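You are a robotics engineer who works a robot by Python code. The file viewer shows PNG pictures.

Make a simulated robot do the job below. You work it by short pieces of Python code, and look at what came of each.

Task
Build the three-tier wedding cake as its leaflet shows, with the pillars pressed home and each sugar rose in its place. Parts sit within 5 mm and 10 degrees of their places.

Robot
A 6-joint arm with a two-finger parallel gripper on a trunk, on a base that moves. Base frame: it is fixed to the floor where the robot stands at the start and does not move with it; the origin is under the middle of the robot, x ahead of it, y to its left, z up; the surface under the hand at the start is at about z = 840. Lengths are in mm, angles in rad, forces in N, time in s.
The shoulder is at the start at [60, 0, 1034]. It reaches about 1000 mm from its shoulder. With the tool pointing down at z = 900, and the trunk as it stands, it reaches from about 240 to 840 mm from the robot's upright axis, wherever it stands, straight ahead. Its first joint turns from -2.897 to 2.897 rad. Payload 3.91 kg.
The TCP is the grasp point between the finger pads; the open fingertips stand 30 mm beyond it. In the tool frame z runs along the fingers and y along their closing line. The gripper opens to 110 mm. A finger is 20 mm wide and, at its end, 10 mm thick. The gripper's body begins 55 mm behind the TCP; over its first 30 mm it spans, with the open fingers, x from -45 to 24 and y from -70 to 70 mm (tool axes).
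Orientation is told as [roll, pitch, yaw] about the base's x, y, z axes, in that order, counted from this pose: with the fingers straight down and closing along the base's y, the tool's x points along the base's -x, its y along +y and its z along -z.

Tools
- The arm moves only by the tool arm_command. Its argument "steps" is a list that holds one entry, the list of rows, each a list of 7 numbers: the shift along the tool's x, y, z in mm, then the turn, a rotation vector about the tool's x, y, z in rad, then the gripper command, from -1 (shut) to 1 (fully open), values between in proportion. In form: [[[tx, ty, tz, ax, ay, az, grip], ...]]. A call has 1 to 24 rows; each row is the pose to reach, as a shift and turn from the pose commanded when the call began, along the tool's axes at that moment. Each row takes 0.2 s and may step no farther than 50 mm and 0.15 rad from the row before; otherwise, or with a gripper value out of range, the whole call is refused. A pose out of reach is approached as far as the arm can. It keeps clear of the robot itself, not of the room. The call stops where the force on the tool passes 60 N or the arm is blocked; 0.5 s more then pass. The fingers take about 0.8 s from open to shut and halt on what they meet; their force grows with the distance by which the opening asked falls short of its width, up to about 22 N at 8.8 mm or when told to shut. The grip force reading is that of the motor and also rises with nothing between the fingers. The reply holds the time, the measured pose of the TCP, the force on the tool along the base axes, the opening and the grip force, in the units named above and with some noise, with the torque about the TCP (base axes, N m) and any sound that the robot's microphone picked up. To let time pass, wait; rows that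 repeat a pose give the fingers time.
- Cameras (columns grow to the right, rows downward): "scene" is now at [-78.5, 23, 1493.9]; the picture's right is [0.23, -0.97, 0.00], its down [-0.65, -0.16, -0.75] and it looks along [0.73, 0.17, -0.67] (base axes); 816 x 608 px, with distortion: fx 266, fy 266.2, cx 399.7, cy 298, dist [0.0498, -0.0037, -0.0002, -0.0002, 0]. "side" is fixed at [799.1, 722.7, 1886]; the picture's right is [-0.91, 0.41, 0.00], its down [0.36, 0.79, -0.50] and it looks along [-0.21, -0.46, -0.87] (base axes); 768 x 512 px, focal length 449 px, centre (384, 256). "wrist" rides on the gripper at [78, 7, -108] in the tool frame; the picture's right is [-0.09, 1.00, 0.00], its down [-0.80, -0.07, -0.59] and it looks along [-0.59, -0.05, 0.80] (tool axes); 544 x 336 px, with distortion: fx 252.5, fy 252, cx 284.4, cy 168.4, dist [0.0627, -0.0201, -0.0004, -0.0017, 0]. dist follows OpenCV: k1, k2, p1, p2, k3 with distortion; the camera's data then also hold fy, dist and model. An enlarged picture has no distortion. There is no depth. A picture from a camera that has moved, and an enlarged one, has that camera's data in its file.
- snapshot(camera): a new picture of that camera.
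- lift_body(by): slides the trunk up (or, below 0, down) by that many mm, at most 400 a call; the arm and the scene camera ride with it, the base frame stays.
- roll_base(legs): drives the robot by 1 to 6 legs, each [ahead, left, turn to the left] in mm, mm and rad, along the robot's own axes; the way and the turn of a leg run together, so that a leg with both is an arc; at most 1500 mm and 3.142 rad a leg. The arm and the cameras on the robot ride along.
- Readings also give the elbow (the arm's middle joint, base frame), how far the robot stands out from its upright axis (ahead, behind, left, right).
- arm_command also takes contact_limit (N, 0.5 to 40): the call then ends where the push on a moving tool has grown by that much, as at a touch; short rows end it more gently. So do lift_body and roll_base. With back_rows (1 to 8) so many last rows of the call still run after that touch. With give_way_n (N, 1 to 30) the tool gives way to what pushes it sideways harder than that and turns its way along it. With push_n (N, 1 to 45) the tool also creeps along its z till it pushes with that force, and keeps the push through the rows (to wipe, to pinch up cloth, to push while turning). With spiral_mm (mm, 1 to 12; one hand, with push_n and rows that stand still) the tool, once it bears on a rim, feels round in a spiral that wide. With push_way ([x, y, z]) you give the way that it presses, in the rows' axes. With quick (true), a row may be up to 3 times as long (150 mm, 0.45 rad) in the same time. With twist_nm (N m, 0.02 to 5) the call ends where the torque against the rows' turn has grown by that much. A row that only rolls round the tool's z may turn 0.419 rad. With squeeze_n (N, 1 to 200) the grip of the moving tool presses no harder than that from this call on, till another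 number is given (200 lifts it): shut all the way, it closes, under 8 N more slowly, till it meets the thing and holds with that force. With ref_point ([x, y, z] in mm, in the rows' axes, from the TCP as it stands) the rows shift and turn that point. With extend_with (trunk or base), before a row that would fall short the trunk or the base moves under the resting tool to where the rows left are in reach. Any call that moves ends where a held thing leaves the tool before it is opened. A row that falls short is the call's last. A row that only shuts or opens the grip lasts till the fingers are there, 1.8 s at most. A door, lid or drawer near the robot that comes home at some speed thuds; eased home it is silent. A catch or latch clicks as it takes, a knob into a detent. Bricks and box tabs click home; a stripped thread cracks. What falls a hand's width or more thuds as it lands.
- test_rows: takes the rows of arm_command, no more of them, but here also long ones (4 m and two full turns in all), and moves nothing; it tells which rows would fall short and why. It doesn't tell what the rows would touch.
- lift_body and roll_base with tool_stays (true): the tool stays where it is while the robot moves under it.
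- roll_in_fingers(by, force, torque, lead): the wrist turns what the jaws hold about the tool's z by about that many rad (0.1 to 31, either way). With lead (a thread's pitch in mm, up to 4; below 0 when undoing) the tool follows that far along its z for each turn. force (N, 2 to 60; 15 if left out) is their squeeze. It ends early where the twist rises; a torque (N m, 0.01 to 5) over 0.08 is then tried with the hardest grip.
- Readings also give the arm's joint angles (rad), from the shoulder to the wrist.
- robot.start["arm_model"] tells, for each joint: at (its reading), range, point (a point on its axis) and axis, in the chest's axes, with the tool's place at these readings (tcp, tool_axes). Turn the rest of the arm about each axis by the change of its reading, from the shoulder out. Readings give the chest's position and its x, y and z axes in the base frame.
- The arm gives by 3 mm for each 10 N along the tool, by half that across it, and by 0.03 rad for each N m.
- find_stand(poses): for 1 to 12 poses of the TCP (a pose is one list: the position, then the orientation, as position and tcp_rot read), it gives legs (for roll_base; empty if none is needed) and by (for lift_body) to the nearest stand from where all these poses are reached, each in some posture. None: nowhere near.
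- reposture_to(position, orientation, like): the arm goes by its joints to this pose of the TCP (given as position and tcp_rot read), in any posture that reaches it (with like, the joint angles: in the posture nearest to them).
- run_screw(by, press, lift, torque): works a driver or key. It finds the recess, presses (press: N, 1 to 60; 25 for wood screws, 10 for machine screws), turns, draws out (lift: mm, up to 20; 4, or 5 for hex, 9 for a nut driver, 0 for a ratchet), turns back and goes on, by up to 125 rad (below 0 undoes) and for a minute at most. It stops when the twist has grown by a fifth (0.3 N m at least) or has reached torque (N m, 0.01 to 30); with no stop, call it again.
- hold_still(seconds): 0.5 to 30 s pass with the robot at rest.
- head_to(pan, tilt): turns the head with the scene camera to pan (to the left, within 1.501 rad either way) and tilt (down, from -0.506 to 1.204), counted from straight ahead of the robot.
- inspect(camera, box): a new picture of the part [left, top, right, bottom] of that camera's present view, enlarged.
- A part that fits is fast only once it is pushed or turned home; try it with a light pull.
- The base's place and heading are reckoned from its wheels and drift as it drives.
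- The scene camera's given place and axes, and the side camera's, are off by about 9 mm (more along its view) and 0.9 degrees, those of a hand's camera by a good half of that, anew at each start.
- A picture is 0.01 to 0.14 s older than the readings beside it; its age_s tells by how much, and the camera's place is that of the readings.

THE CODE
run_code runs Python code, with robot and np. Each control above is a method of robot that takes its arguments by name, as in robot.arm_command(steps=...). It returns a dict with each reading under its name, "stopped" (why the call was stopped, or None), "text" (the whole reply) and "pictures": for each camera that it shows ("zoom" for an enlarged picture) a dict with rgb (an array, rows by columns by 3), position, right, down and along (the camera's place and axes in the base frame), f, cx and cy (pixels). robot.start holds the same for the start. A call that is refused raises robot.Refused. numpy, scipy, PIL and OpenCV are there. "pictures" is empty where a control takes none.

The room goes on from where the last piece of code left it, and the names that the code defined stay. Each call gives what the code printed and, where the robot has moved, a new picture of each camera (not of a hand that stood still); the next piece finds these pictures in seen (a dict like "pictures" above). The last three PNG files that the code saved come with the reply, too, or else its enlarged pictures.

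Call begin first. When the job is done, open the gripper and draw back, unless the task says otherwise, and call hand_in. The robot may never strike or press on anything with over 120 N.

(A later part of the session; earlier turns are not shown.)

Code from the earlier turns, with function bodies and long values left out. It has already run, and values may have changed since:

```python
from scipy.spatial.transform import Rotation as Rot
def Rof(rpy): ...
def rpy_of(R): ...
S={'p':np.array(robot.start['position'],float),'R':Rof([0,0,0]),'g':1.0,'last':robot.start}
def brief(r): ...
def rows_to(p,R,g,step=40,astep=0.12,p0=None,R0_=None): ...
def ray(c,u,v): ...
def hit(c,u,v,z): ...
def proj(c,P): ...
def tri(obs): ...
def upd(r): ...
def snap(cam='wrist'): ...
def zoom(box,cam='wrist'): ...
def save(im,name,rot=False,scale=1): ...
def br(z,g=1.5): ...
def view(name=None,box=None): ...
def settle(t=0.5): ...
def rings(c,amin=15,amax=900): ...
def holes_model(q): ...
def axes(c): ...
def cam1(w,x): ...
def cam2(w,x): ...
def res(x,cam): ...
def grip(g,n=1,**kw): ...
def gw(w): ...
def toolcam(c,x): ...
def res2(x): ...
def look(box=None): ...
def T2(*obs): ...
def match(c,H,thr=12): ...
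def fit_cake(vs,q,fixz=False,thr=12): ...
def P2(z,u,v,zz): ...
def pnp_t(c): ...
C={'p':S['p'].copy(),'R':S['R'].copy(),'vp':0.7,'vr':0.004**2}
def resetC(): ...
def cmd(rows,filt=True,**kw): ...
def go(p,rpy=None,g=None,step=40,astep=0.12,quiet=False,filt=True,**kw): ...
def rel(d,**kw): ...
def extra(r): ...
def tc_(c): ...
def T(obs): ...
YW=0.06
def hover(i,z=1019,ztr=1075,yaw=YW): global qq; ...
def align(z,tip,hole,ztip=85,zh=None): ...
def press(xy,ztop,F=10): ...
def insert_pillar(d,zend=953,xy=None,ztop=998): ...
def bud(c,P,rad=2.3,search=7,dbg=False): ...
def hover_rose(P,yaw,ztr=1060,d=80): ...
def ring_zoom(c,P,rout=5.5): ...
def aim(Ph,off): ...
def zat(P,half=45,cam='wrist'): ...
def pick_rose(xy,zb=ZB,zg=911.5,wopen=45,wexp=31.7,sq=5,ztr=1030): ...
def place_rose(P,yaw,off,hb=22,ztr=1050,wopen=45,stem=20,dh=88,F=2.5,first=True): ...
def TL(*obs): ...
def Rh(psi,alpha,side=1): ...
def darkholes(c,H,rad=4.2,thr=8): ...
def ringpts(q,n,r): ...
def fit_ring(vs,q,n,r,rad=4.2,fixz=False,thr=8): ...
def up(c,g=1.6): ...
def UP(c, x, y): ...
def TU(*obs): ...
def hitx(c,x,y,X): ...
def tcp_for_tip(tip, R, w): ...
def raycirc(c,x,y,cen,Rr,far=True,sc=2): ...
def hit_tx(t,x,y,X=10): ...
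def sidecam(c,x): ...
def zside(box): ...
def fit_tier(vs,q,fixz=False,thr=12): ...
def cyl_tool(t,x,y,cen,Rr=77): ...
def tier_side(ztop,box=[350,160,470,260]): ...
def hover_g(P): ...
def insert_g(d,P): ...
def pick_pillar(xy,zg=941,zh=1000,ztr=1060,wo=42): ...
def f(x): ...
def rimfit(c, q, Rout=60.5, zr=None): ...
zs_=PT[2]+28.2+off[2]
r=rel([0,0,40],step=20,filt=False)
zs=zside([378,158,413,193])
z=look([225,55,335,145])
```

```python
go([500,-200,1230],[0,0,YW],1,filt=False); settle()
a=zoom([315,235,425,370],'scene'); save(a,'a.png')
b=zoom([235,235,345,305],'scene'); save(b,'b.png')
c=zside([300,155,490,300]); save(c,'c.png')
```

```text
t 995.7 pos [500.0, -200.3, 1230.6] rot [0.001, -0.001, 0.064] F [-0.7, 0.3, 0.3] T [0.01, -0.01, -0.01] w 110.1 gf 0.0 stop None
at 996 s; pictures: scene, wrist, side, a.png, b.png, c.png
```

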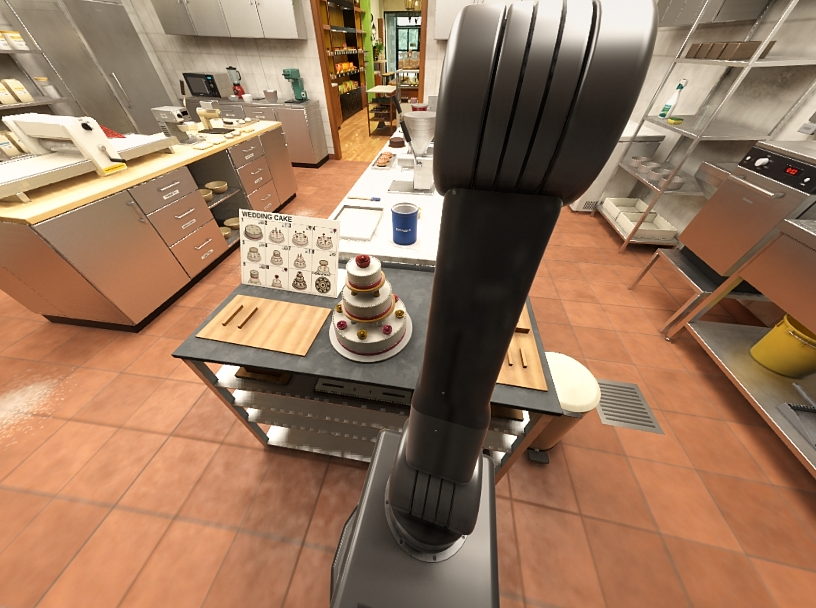

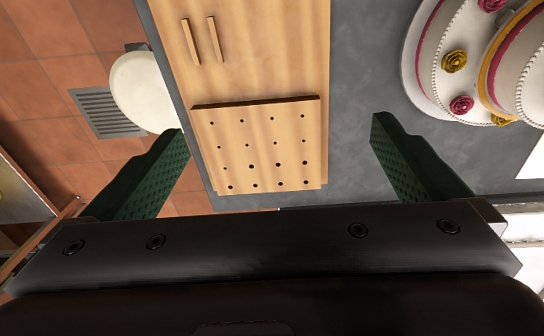

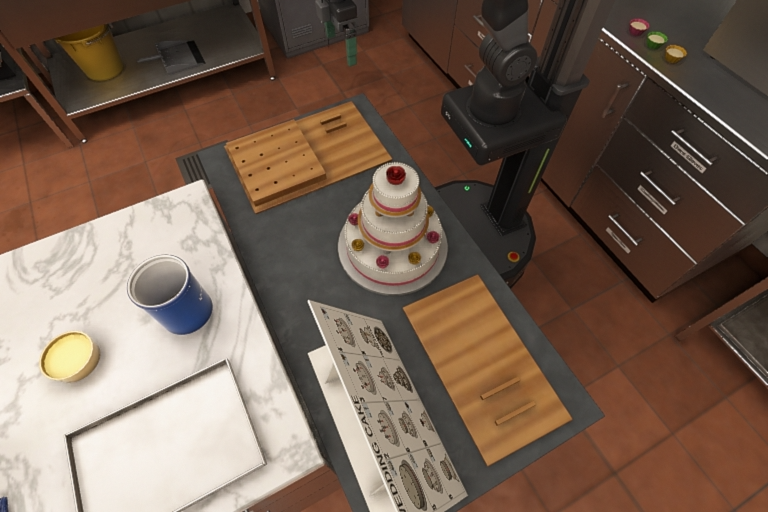

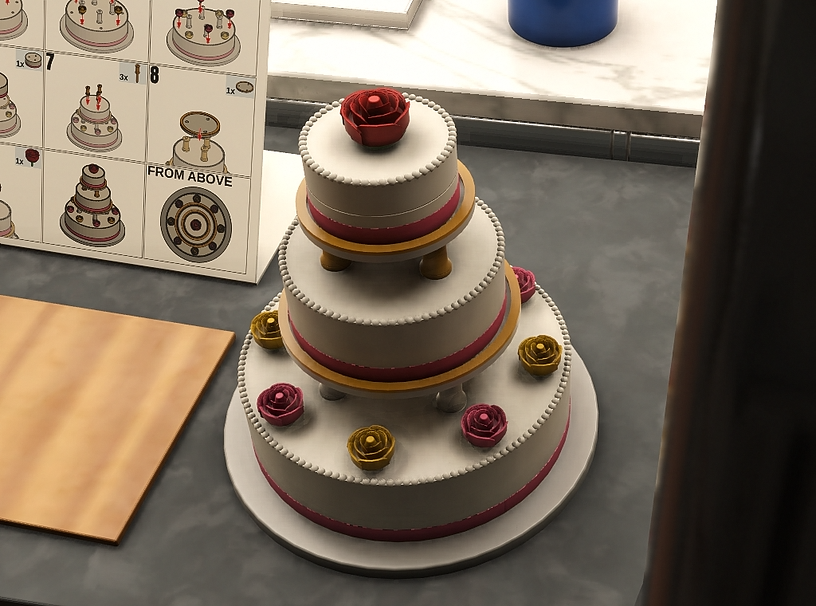

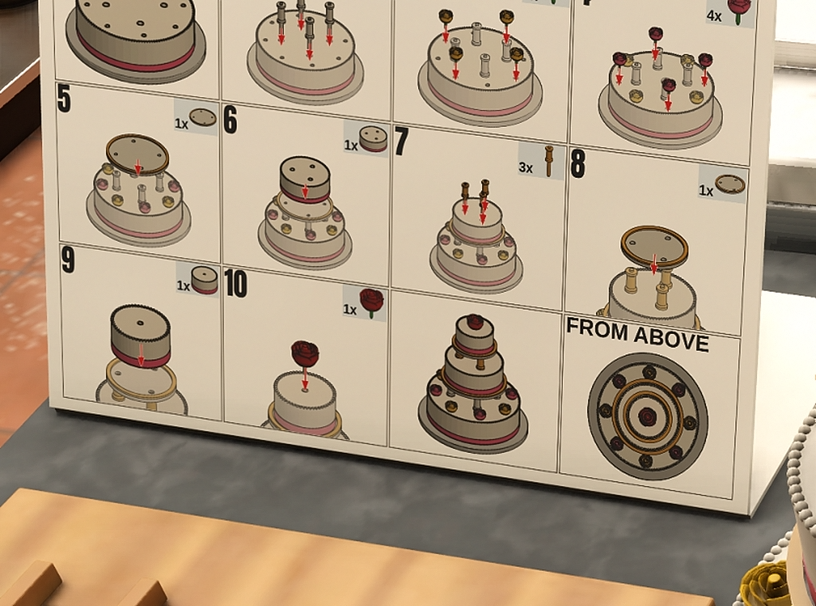

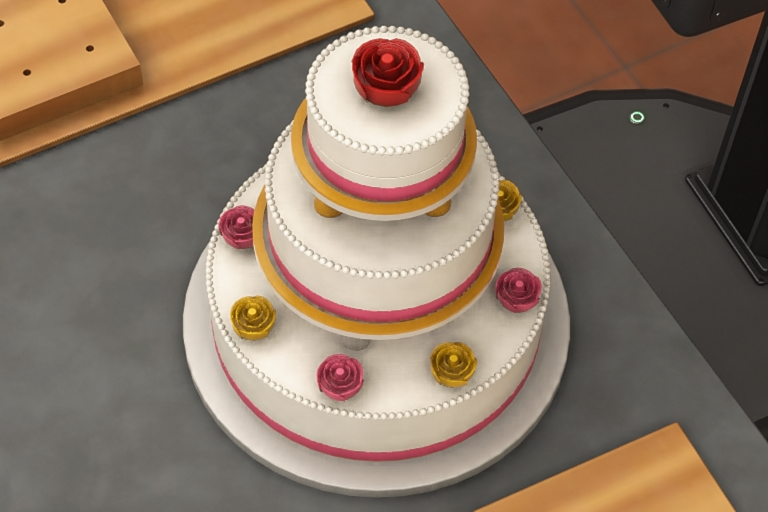

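```python
Rv=Rot.from_rotvec([0.72,0,0]).as_matrix()@Rof([0,0,np.pi/2])
pv=np.array([520,-170,1090.])
rows=rows_to(pv,Rv,1,40,0.12,C['p'],C['R'])
t=robot.test_rows(steps=[[[float(x) for x in q] for q in rows]]); print(len(rows),t['text'][:400]); print(S['last'].get('joint_angles') if isinstance(S.get('last'),dict) else None)
```

```text
14 every row is in reach
None
at 996 s; pictures: scene, wrist, side
```

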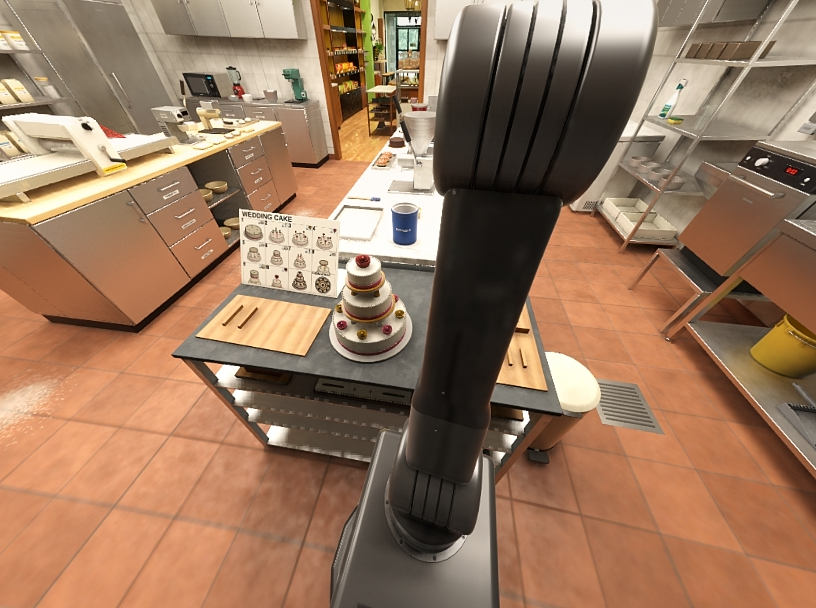

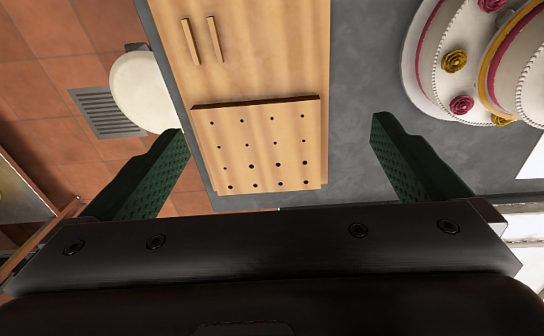

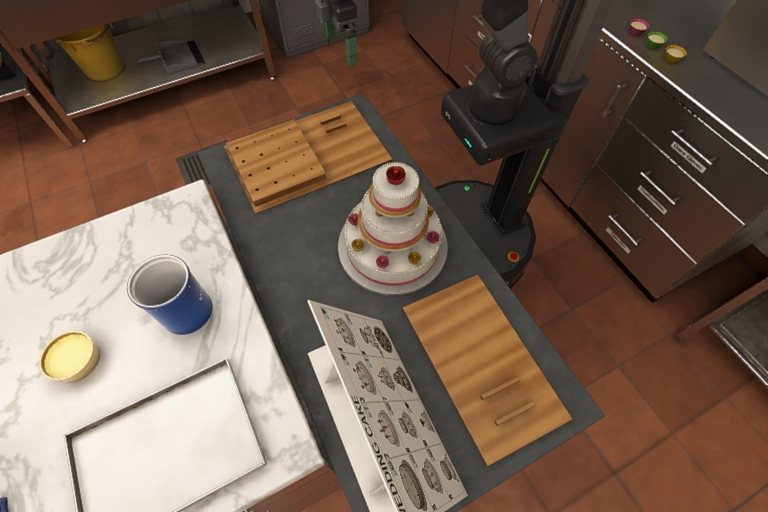

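```python
r=go(pv,Rv,1,step=25,astep=0.09,filt=False); settle()
c=look(); print(proj(c,[[520,156,1150],[520,156,1020],[520,56,850]]))
u0=proj(c,[520,156,1020])[0]
a=look([u0[0]-75,125,u0[0]+75,215]); save(br(a,1.0) if False else a,'a.png',rot=2 if False else 0)
b=look([u0[0]-100,45,u0[0]+100,165])
from PIL import Image
Image.fromarray(a['rgb'][::-1,::-1]).resize((1088,2*a['rgb'].shape[0])).save('a.png')
Image.fromarray(b['rgb'][::-1,::-1]).resize((1088,2*b['rgb'].shape[0])).save('b.png')
```

```text
t 1000.5 pos [520.8, -170.1, 1089.1] rot [-0.003, -0.723, 1.578] F [-0.1, -0.1, 0.1] T [0.02, 0.0, 0.0] w 110.1 gf 0.1 stop None
[[296.4998 241.1056]
 [291.9253 167.4009]
 [283.0946  48.4378]]
at 1001 s; pictures: scene, wrist, side, a.png, b.png
```

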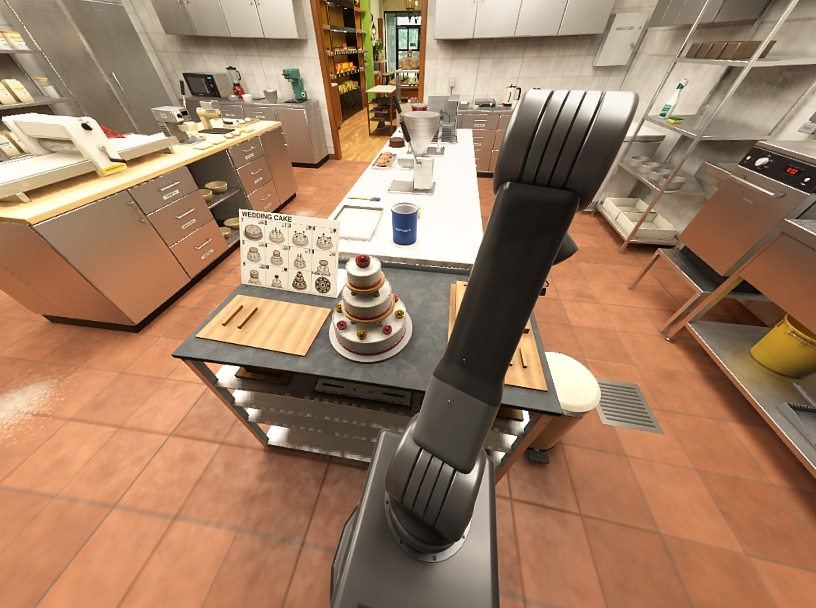

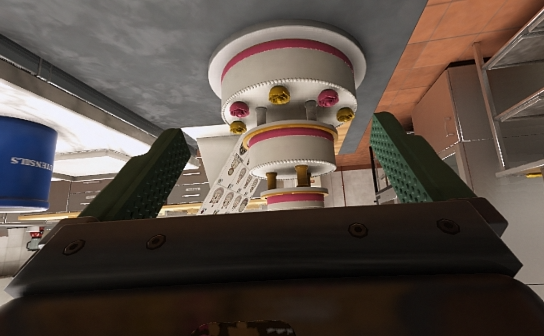

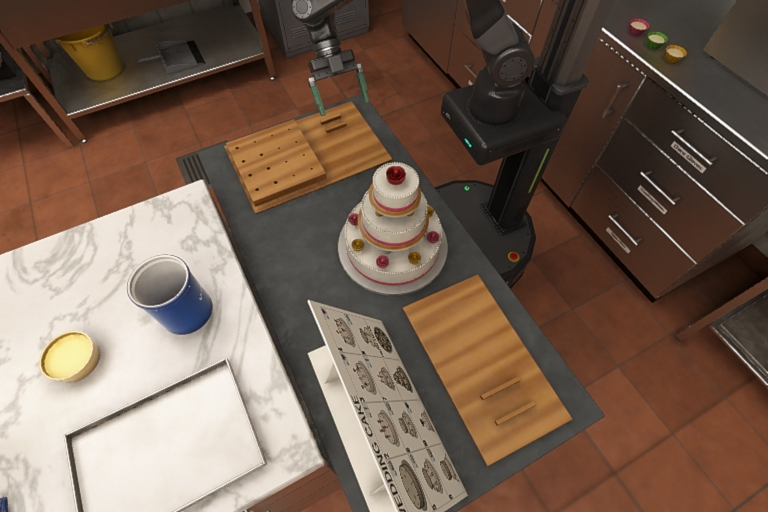

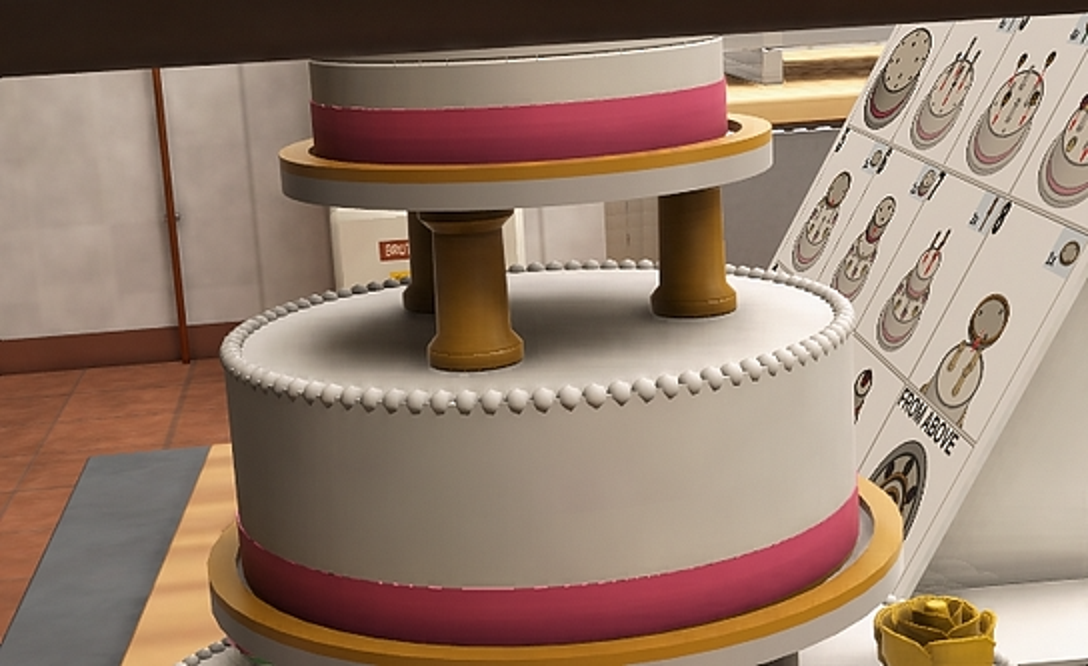

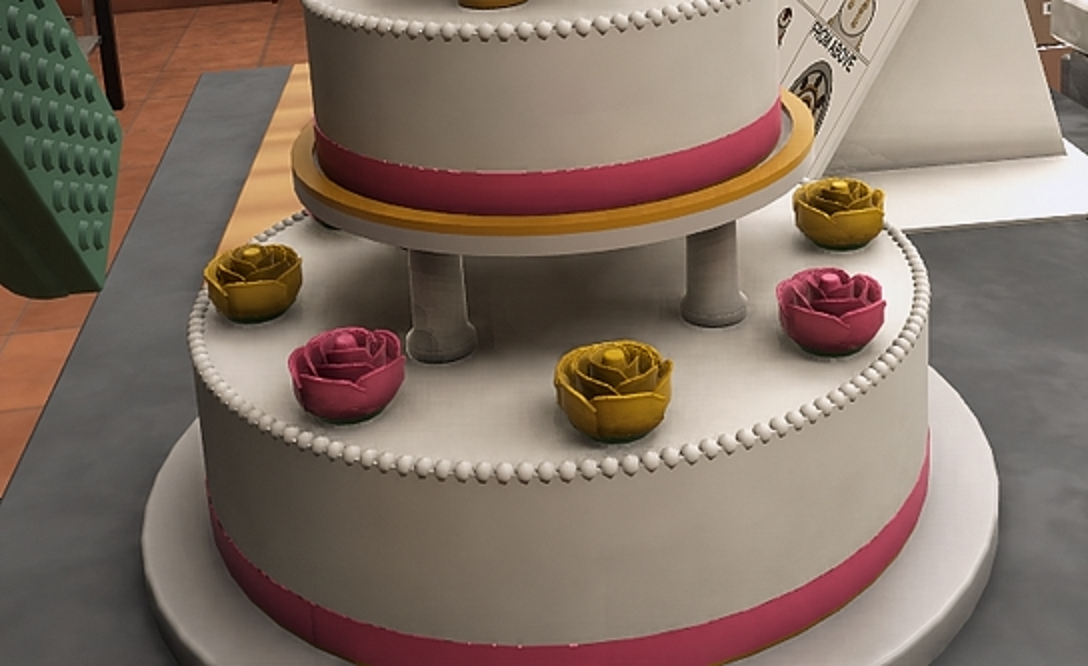

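```python
r=go([470,-260,1180],[0,0,0],1,step=25,astep=0.09,filt=False); r=settle(2); brief(r)
c=zside([300,155,490,300]); save(c,'c.png')
```

```text
t 1005.2 pos [470.9, -260.5, 1182.1] rot [0.0, -0.001, -0.001] F [-0.3, 0.1, -0.6] T [0.01, 0.02, 0.01] w 110.1 gf 0.0 stop None
t 1007.2 pos [471.0, -261.3, 1181.3] rot [-0.001, 0.001, 0.0] F [-0.3, -0.4, 0.2] T [-0.03, 0.01, -0.01] w 110.1 gf 0.0 stop None
at 1007 s; pictures: scene, wrist, side, c.png
```

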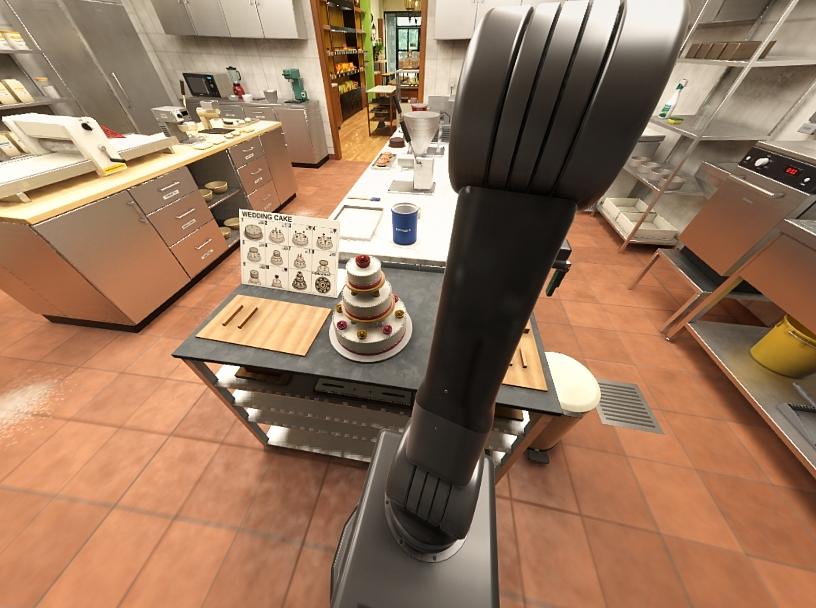

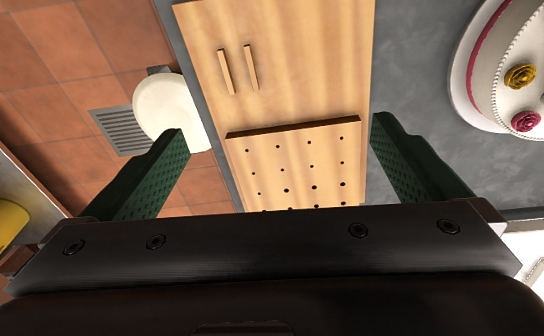

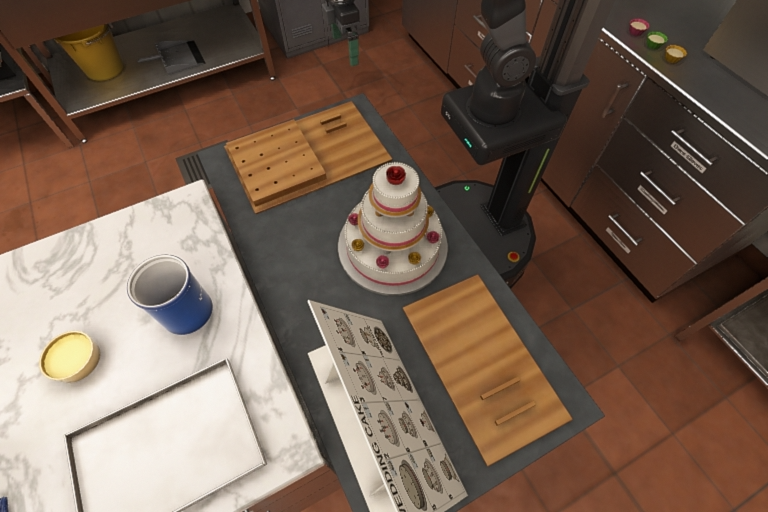

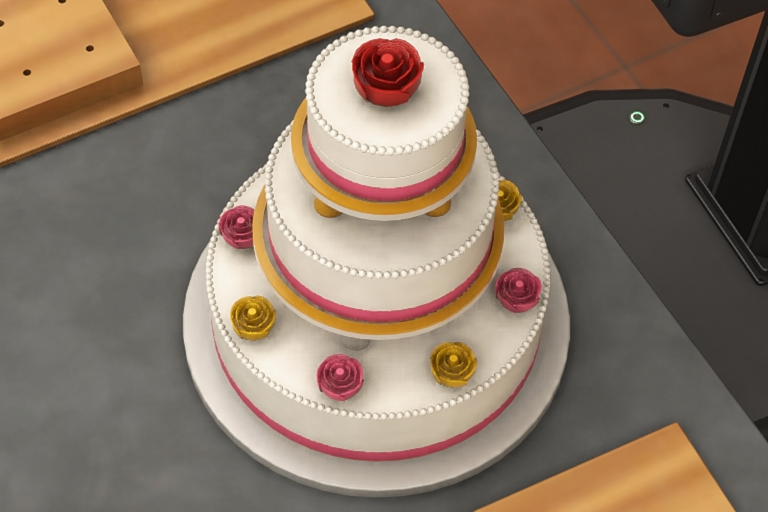

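Request:
hand_in()

```text
Handed in.
```

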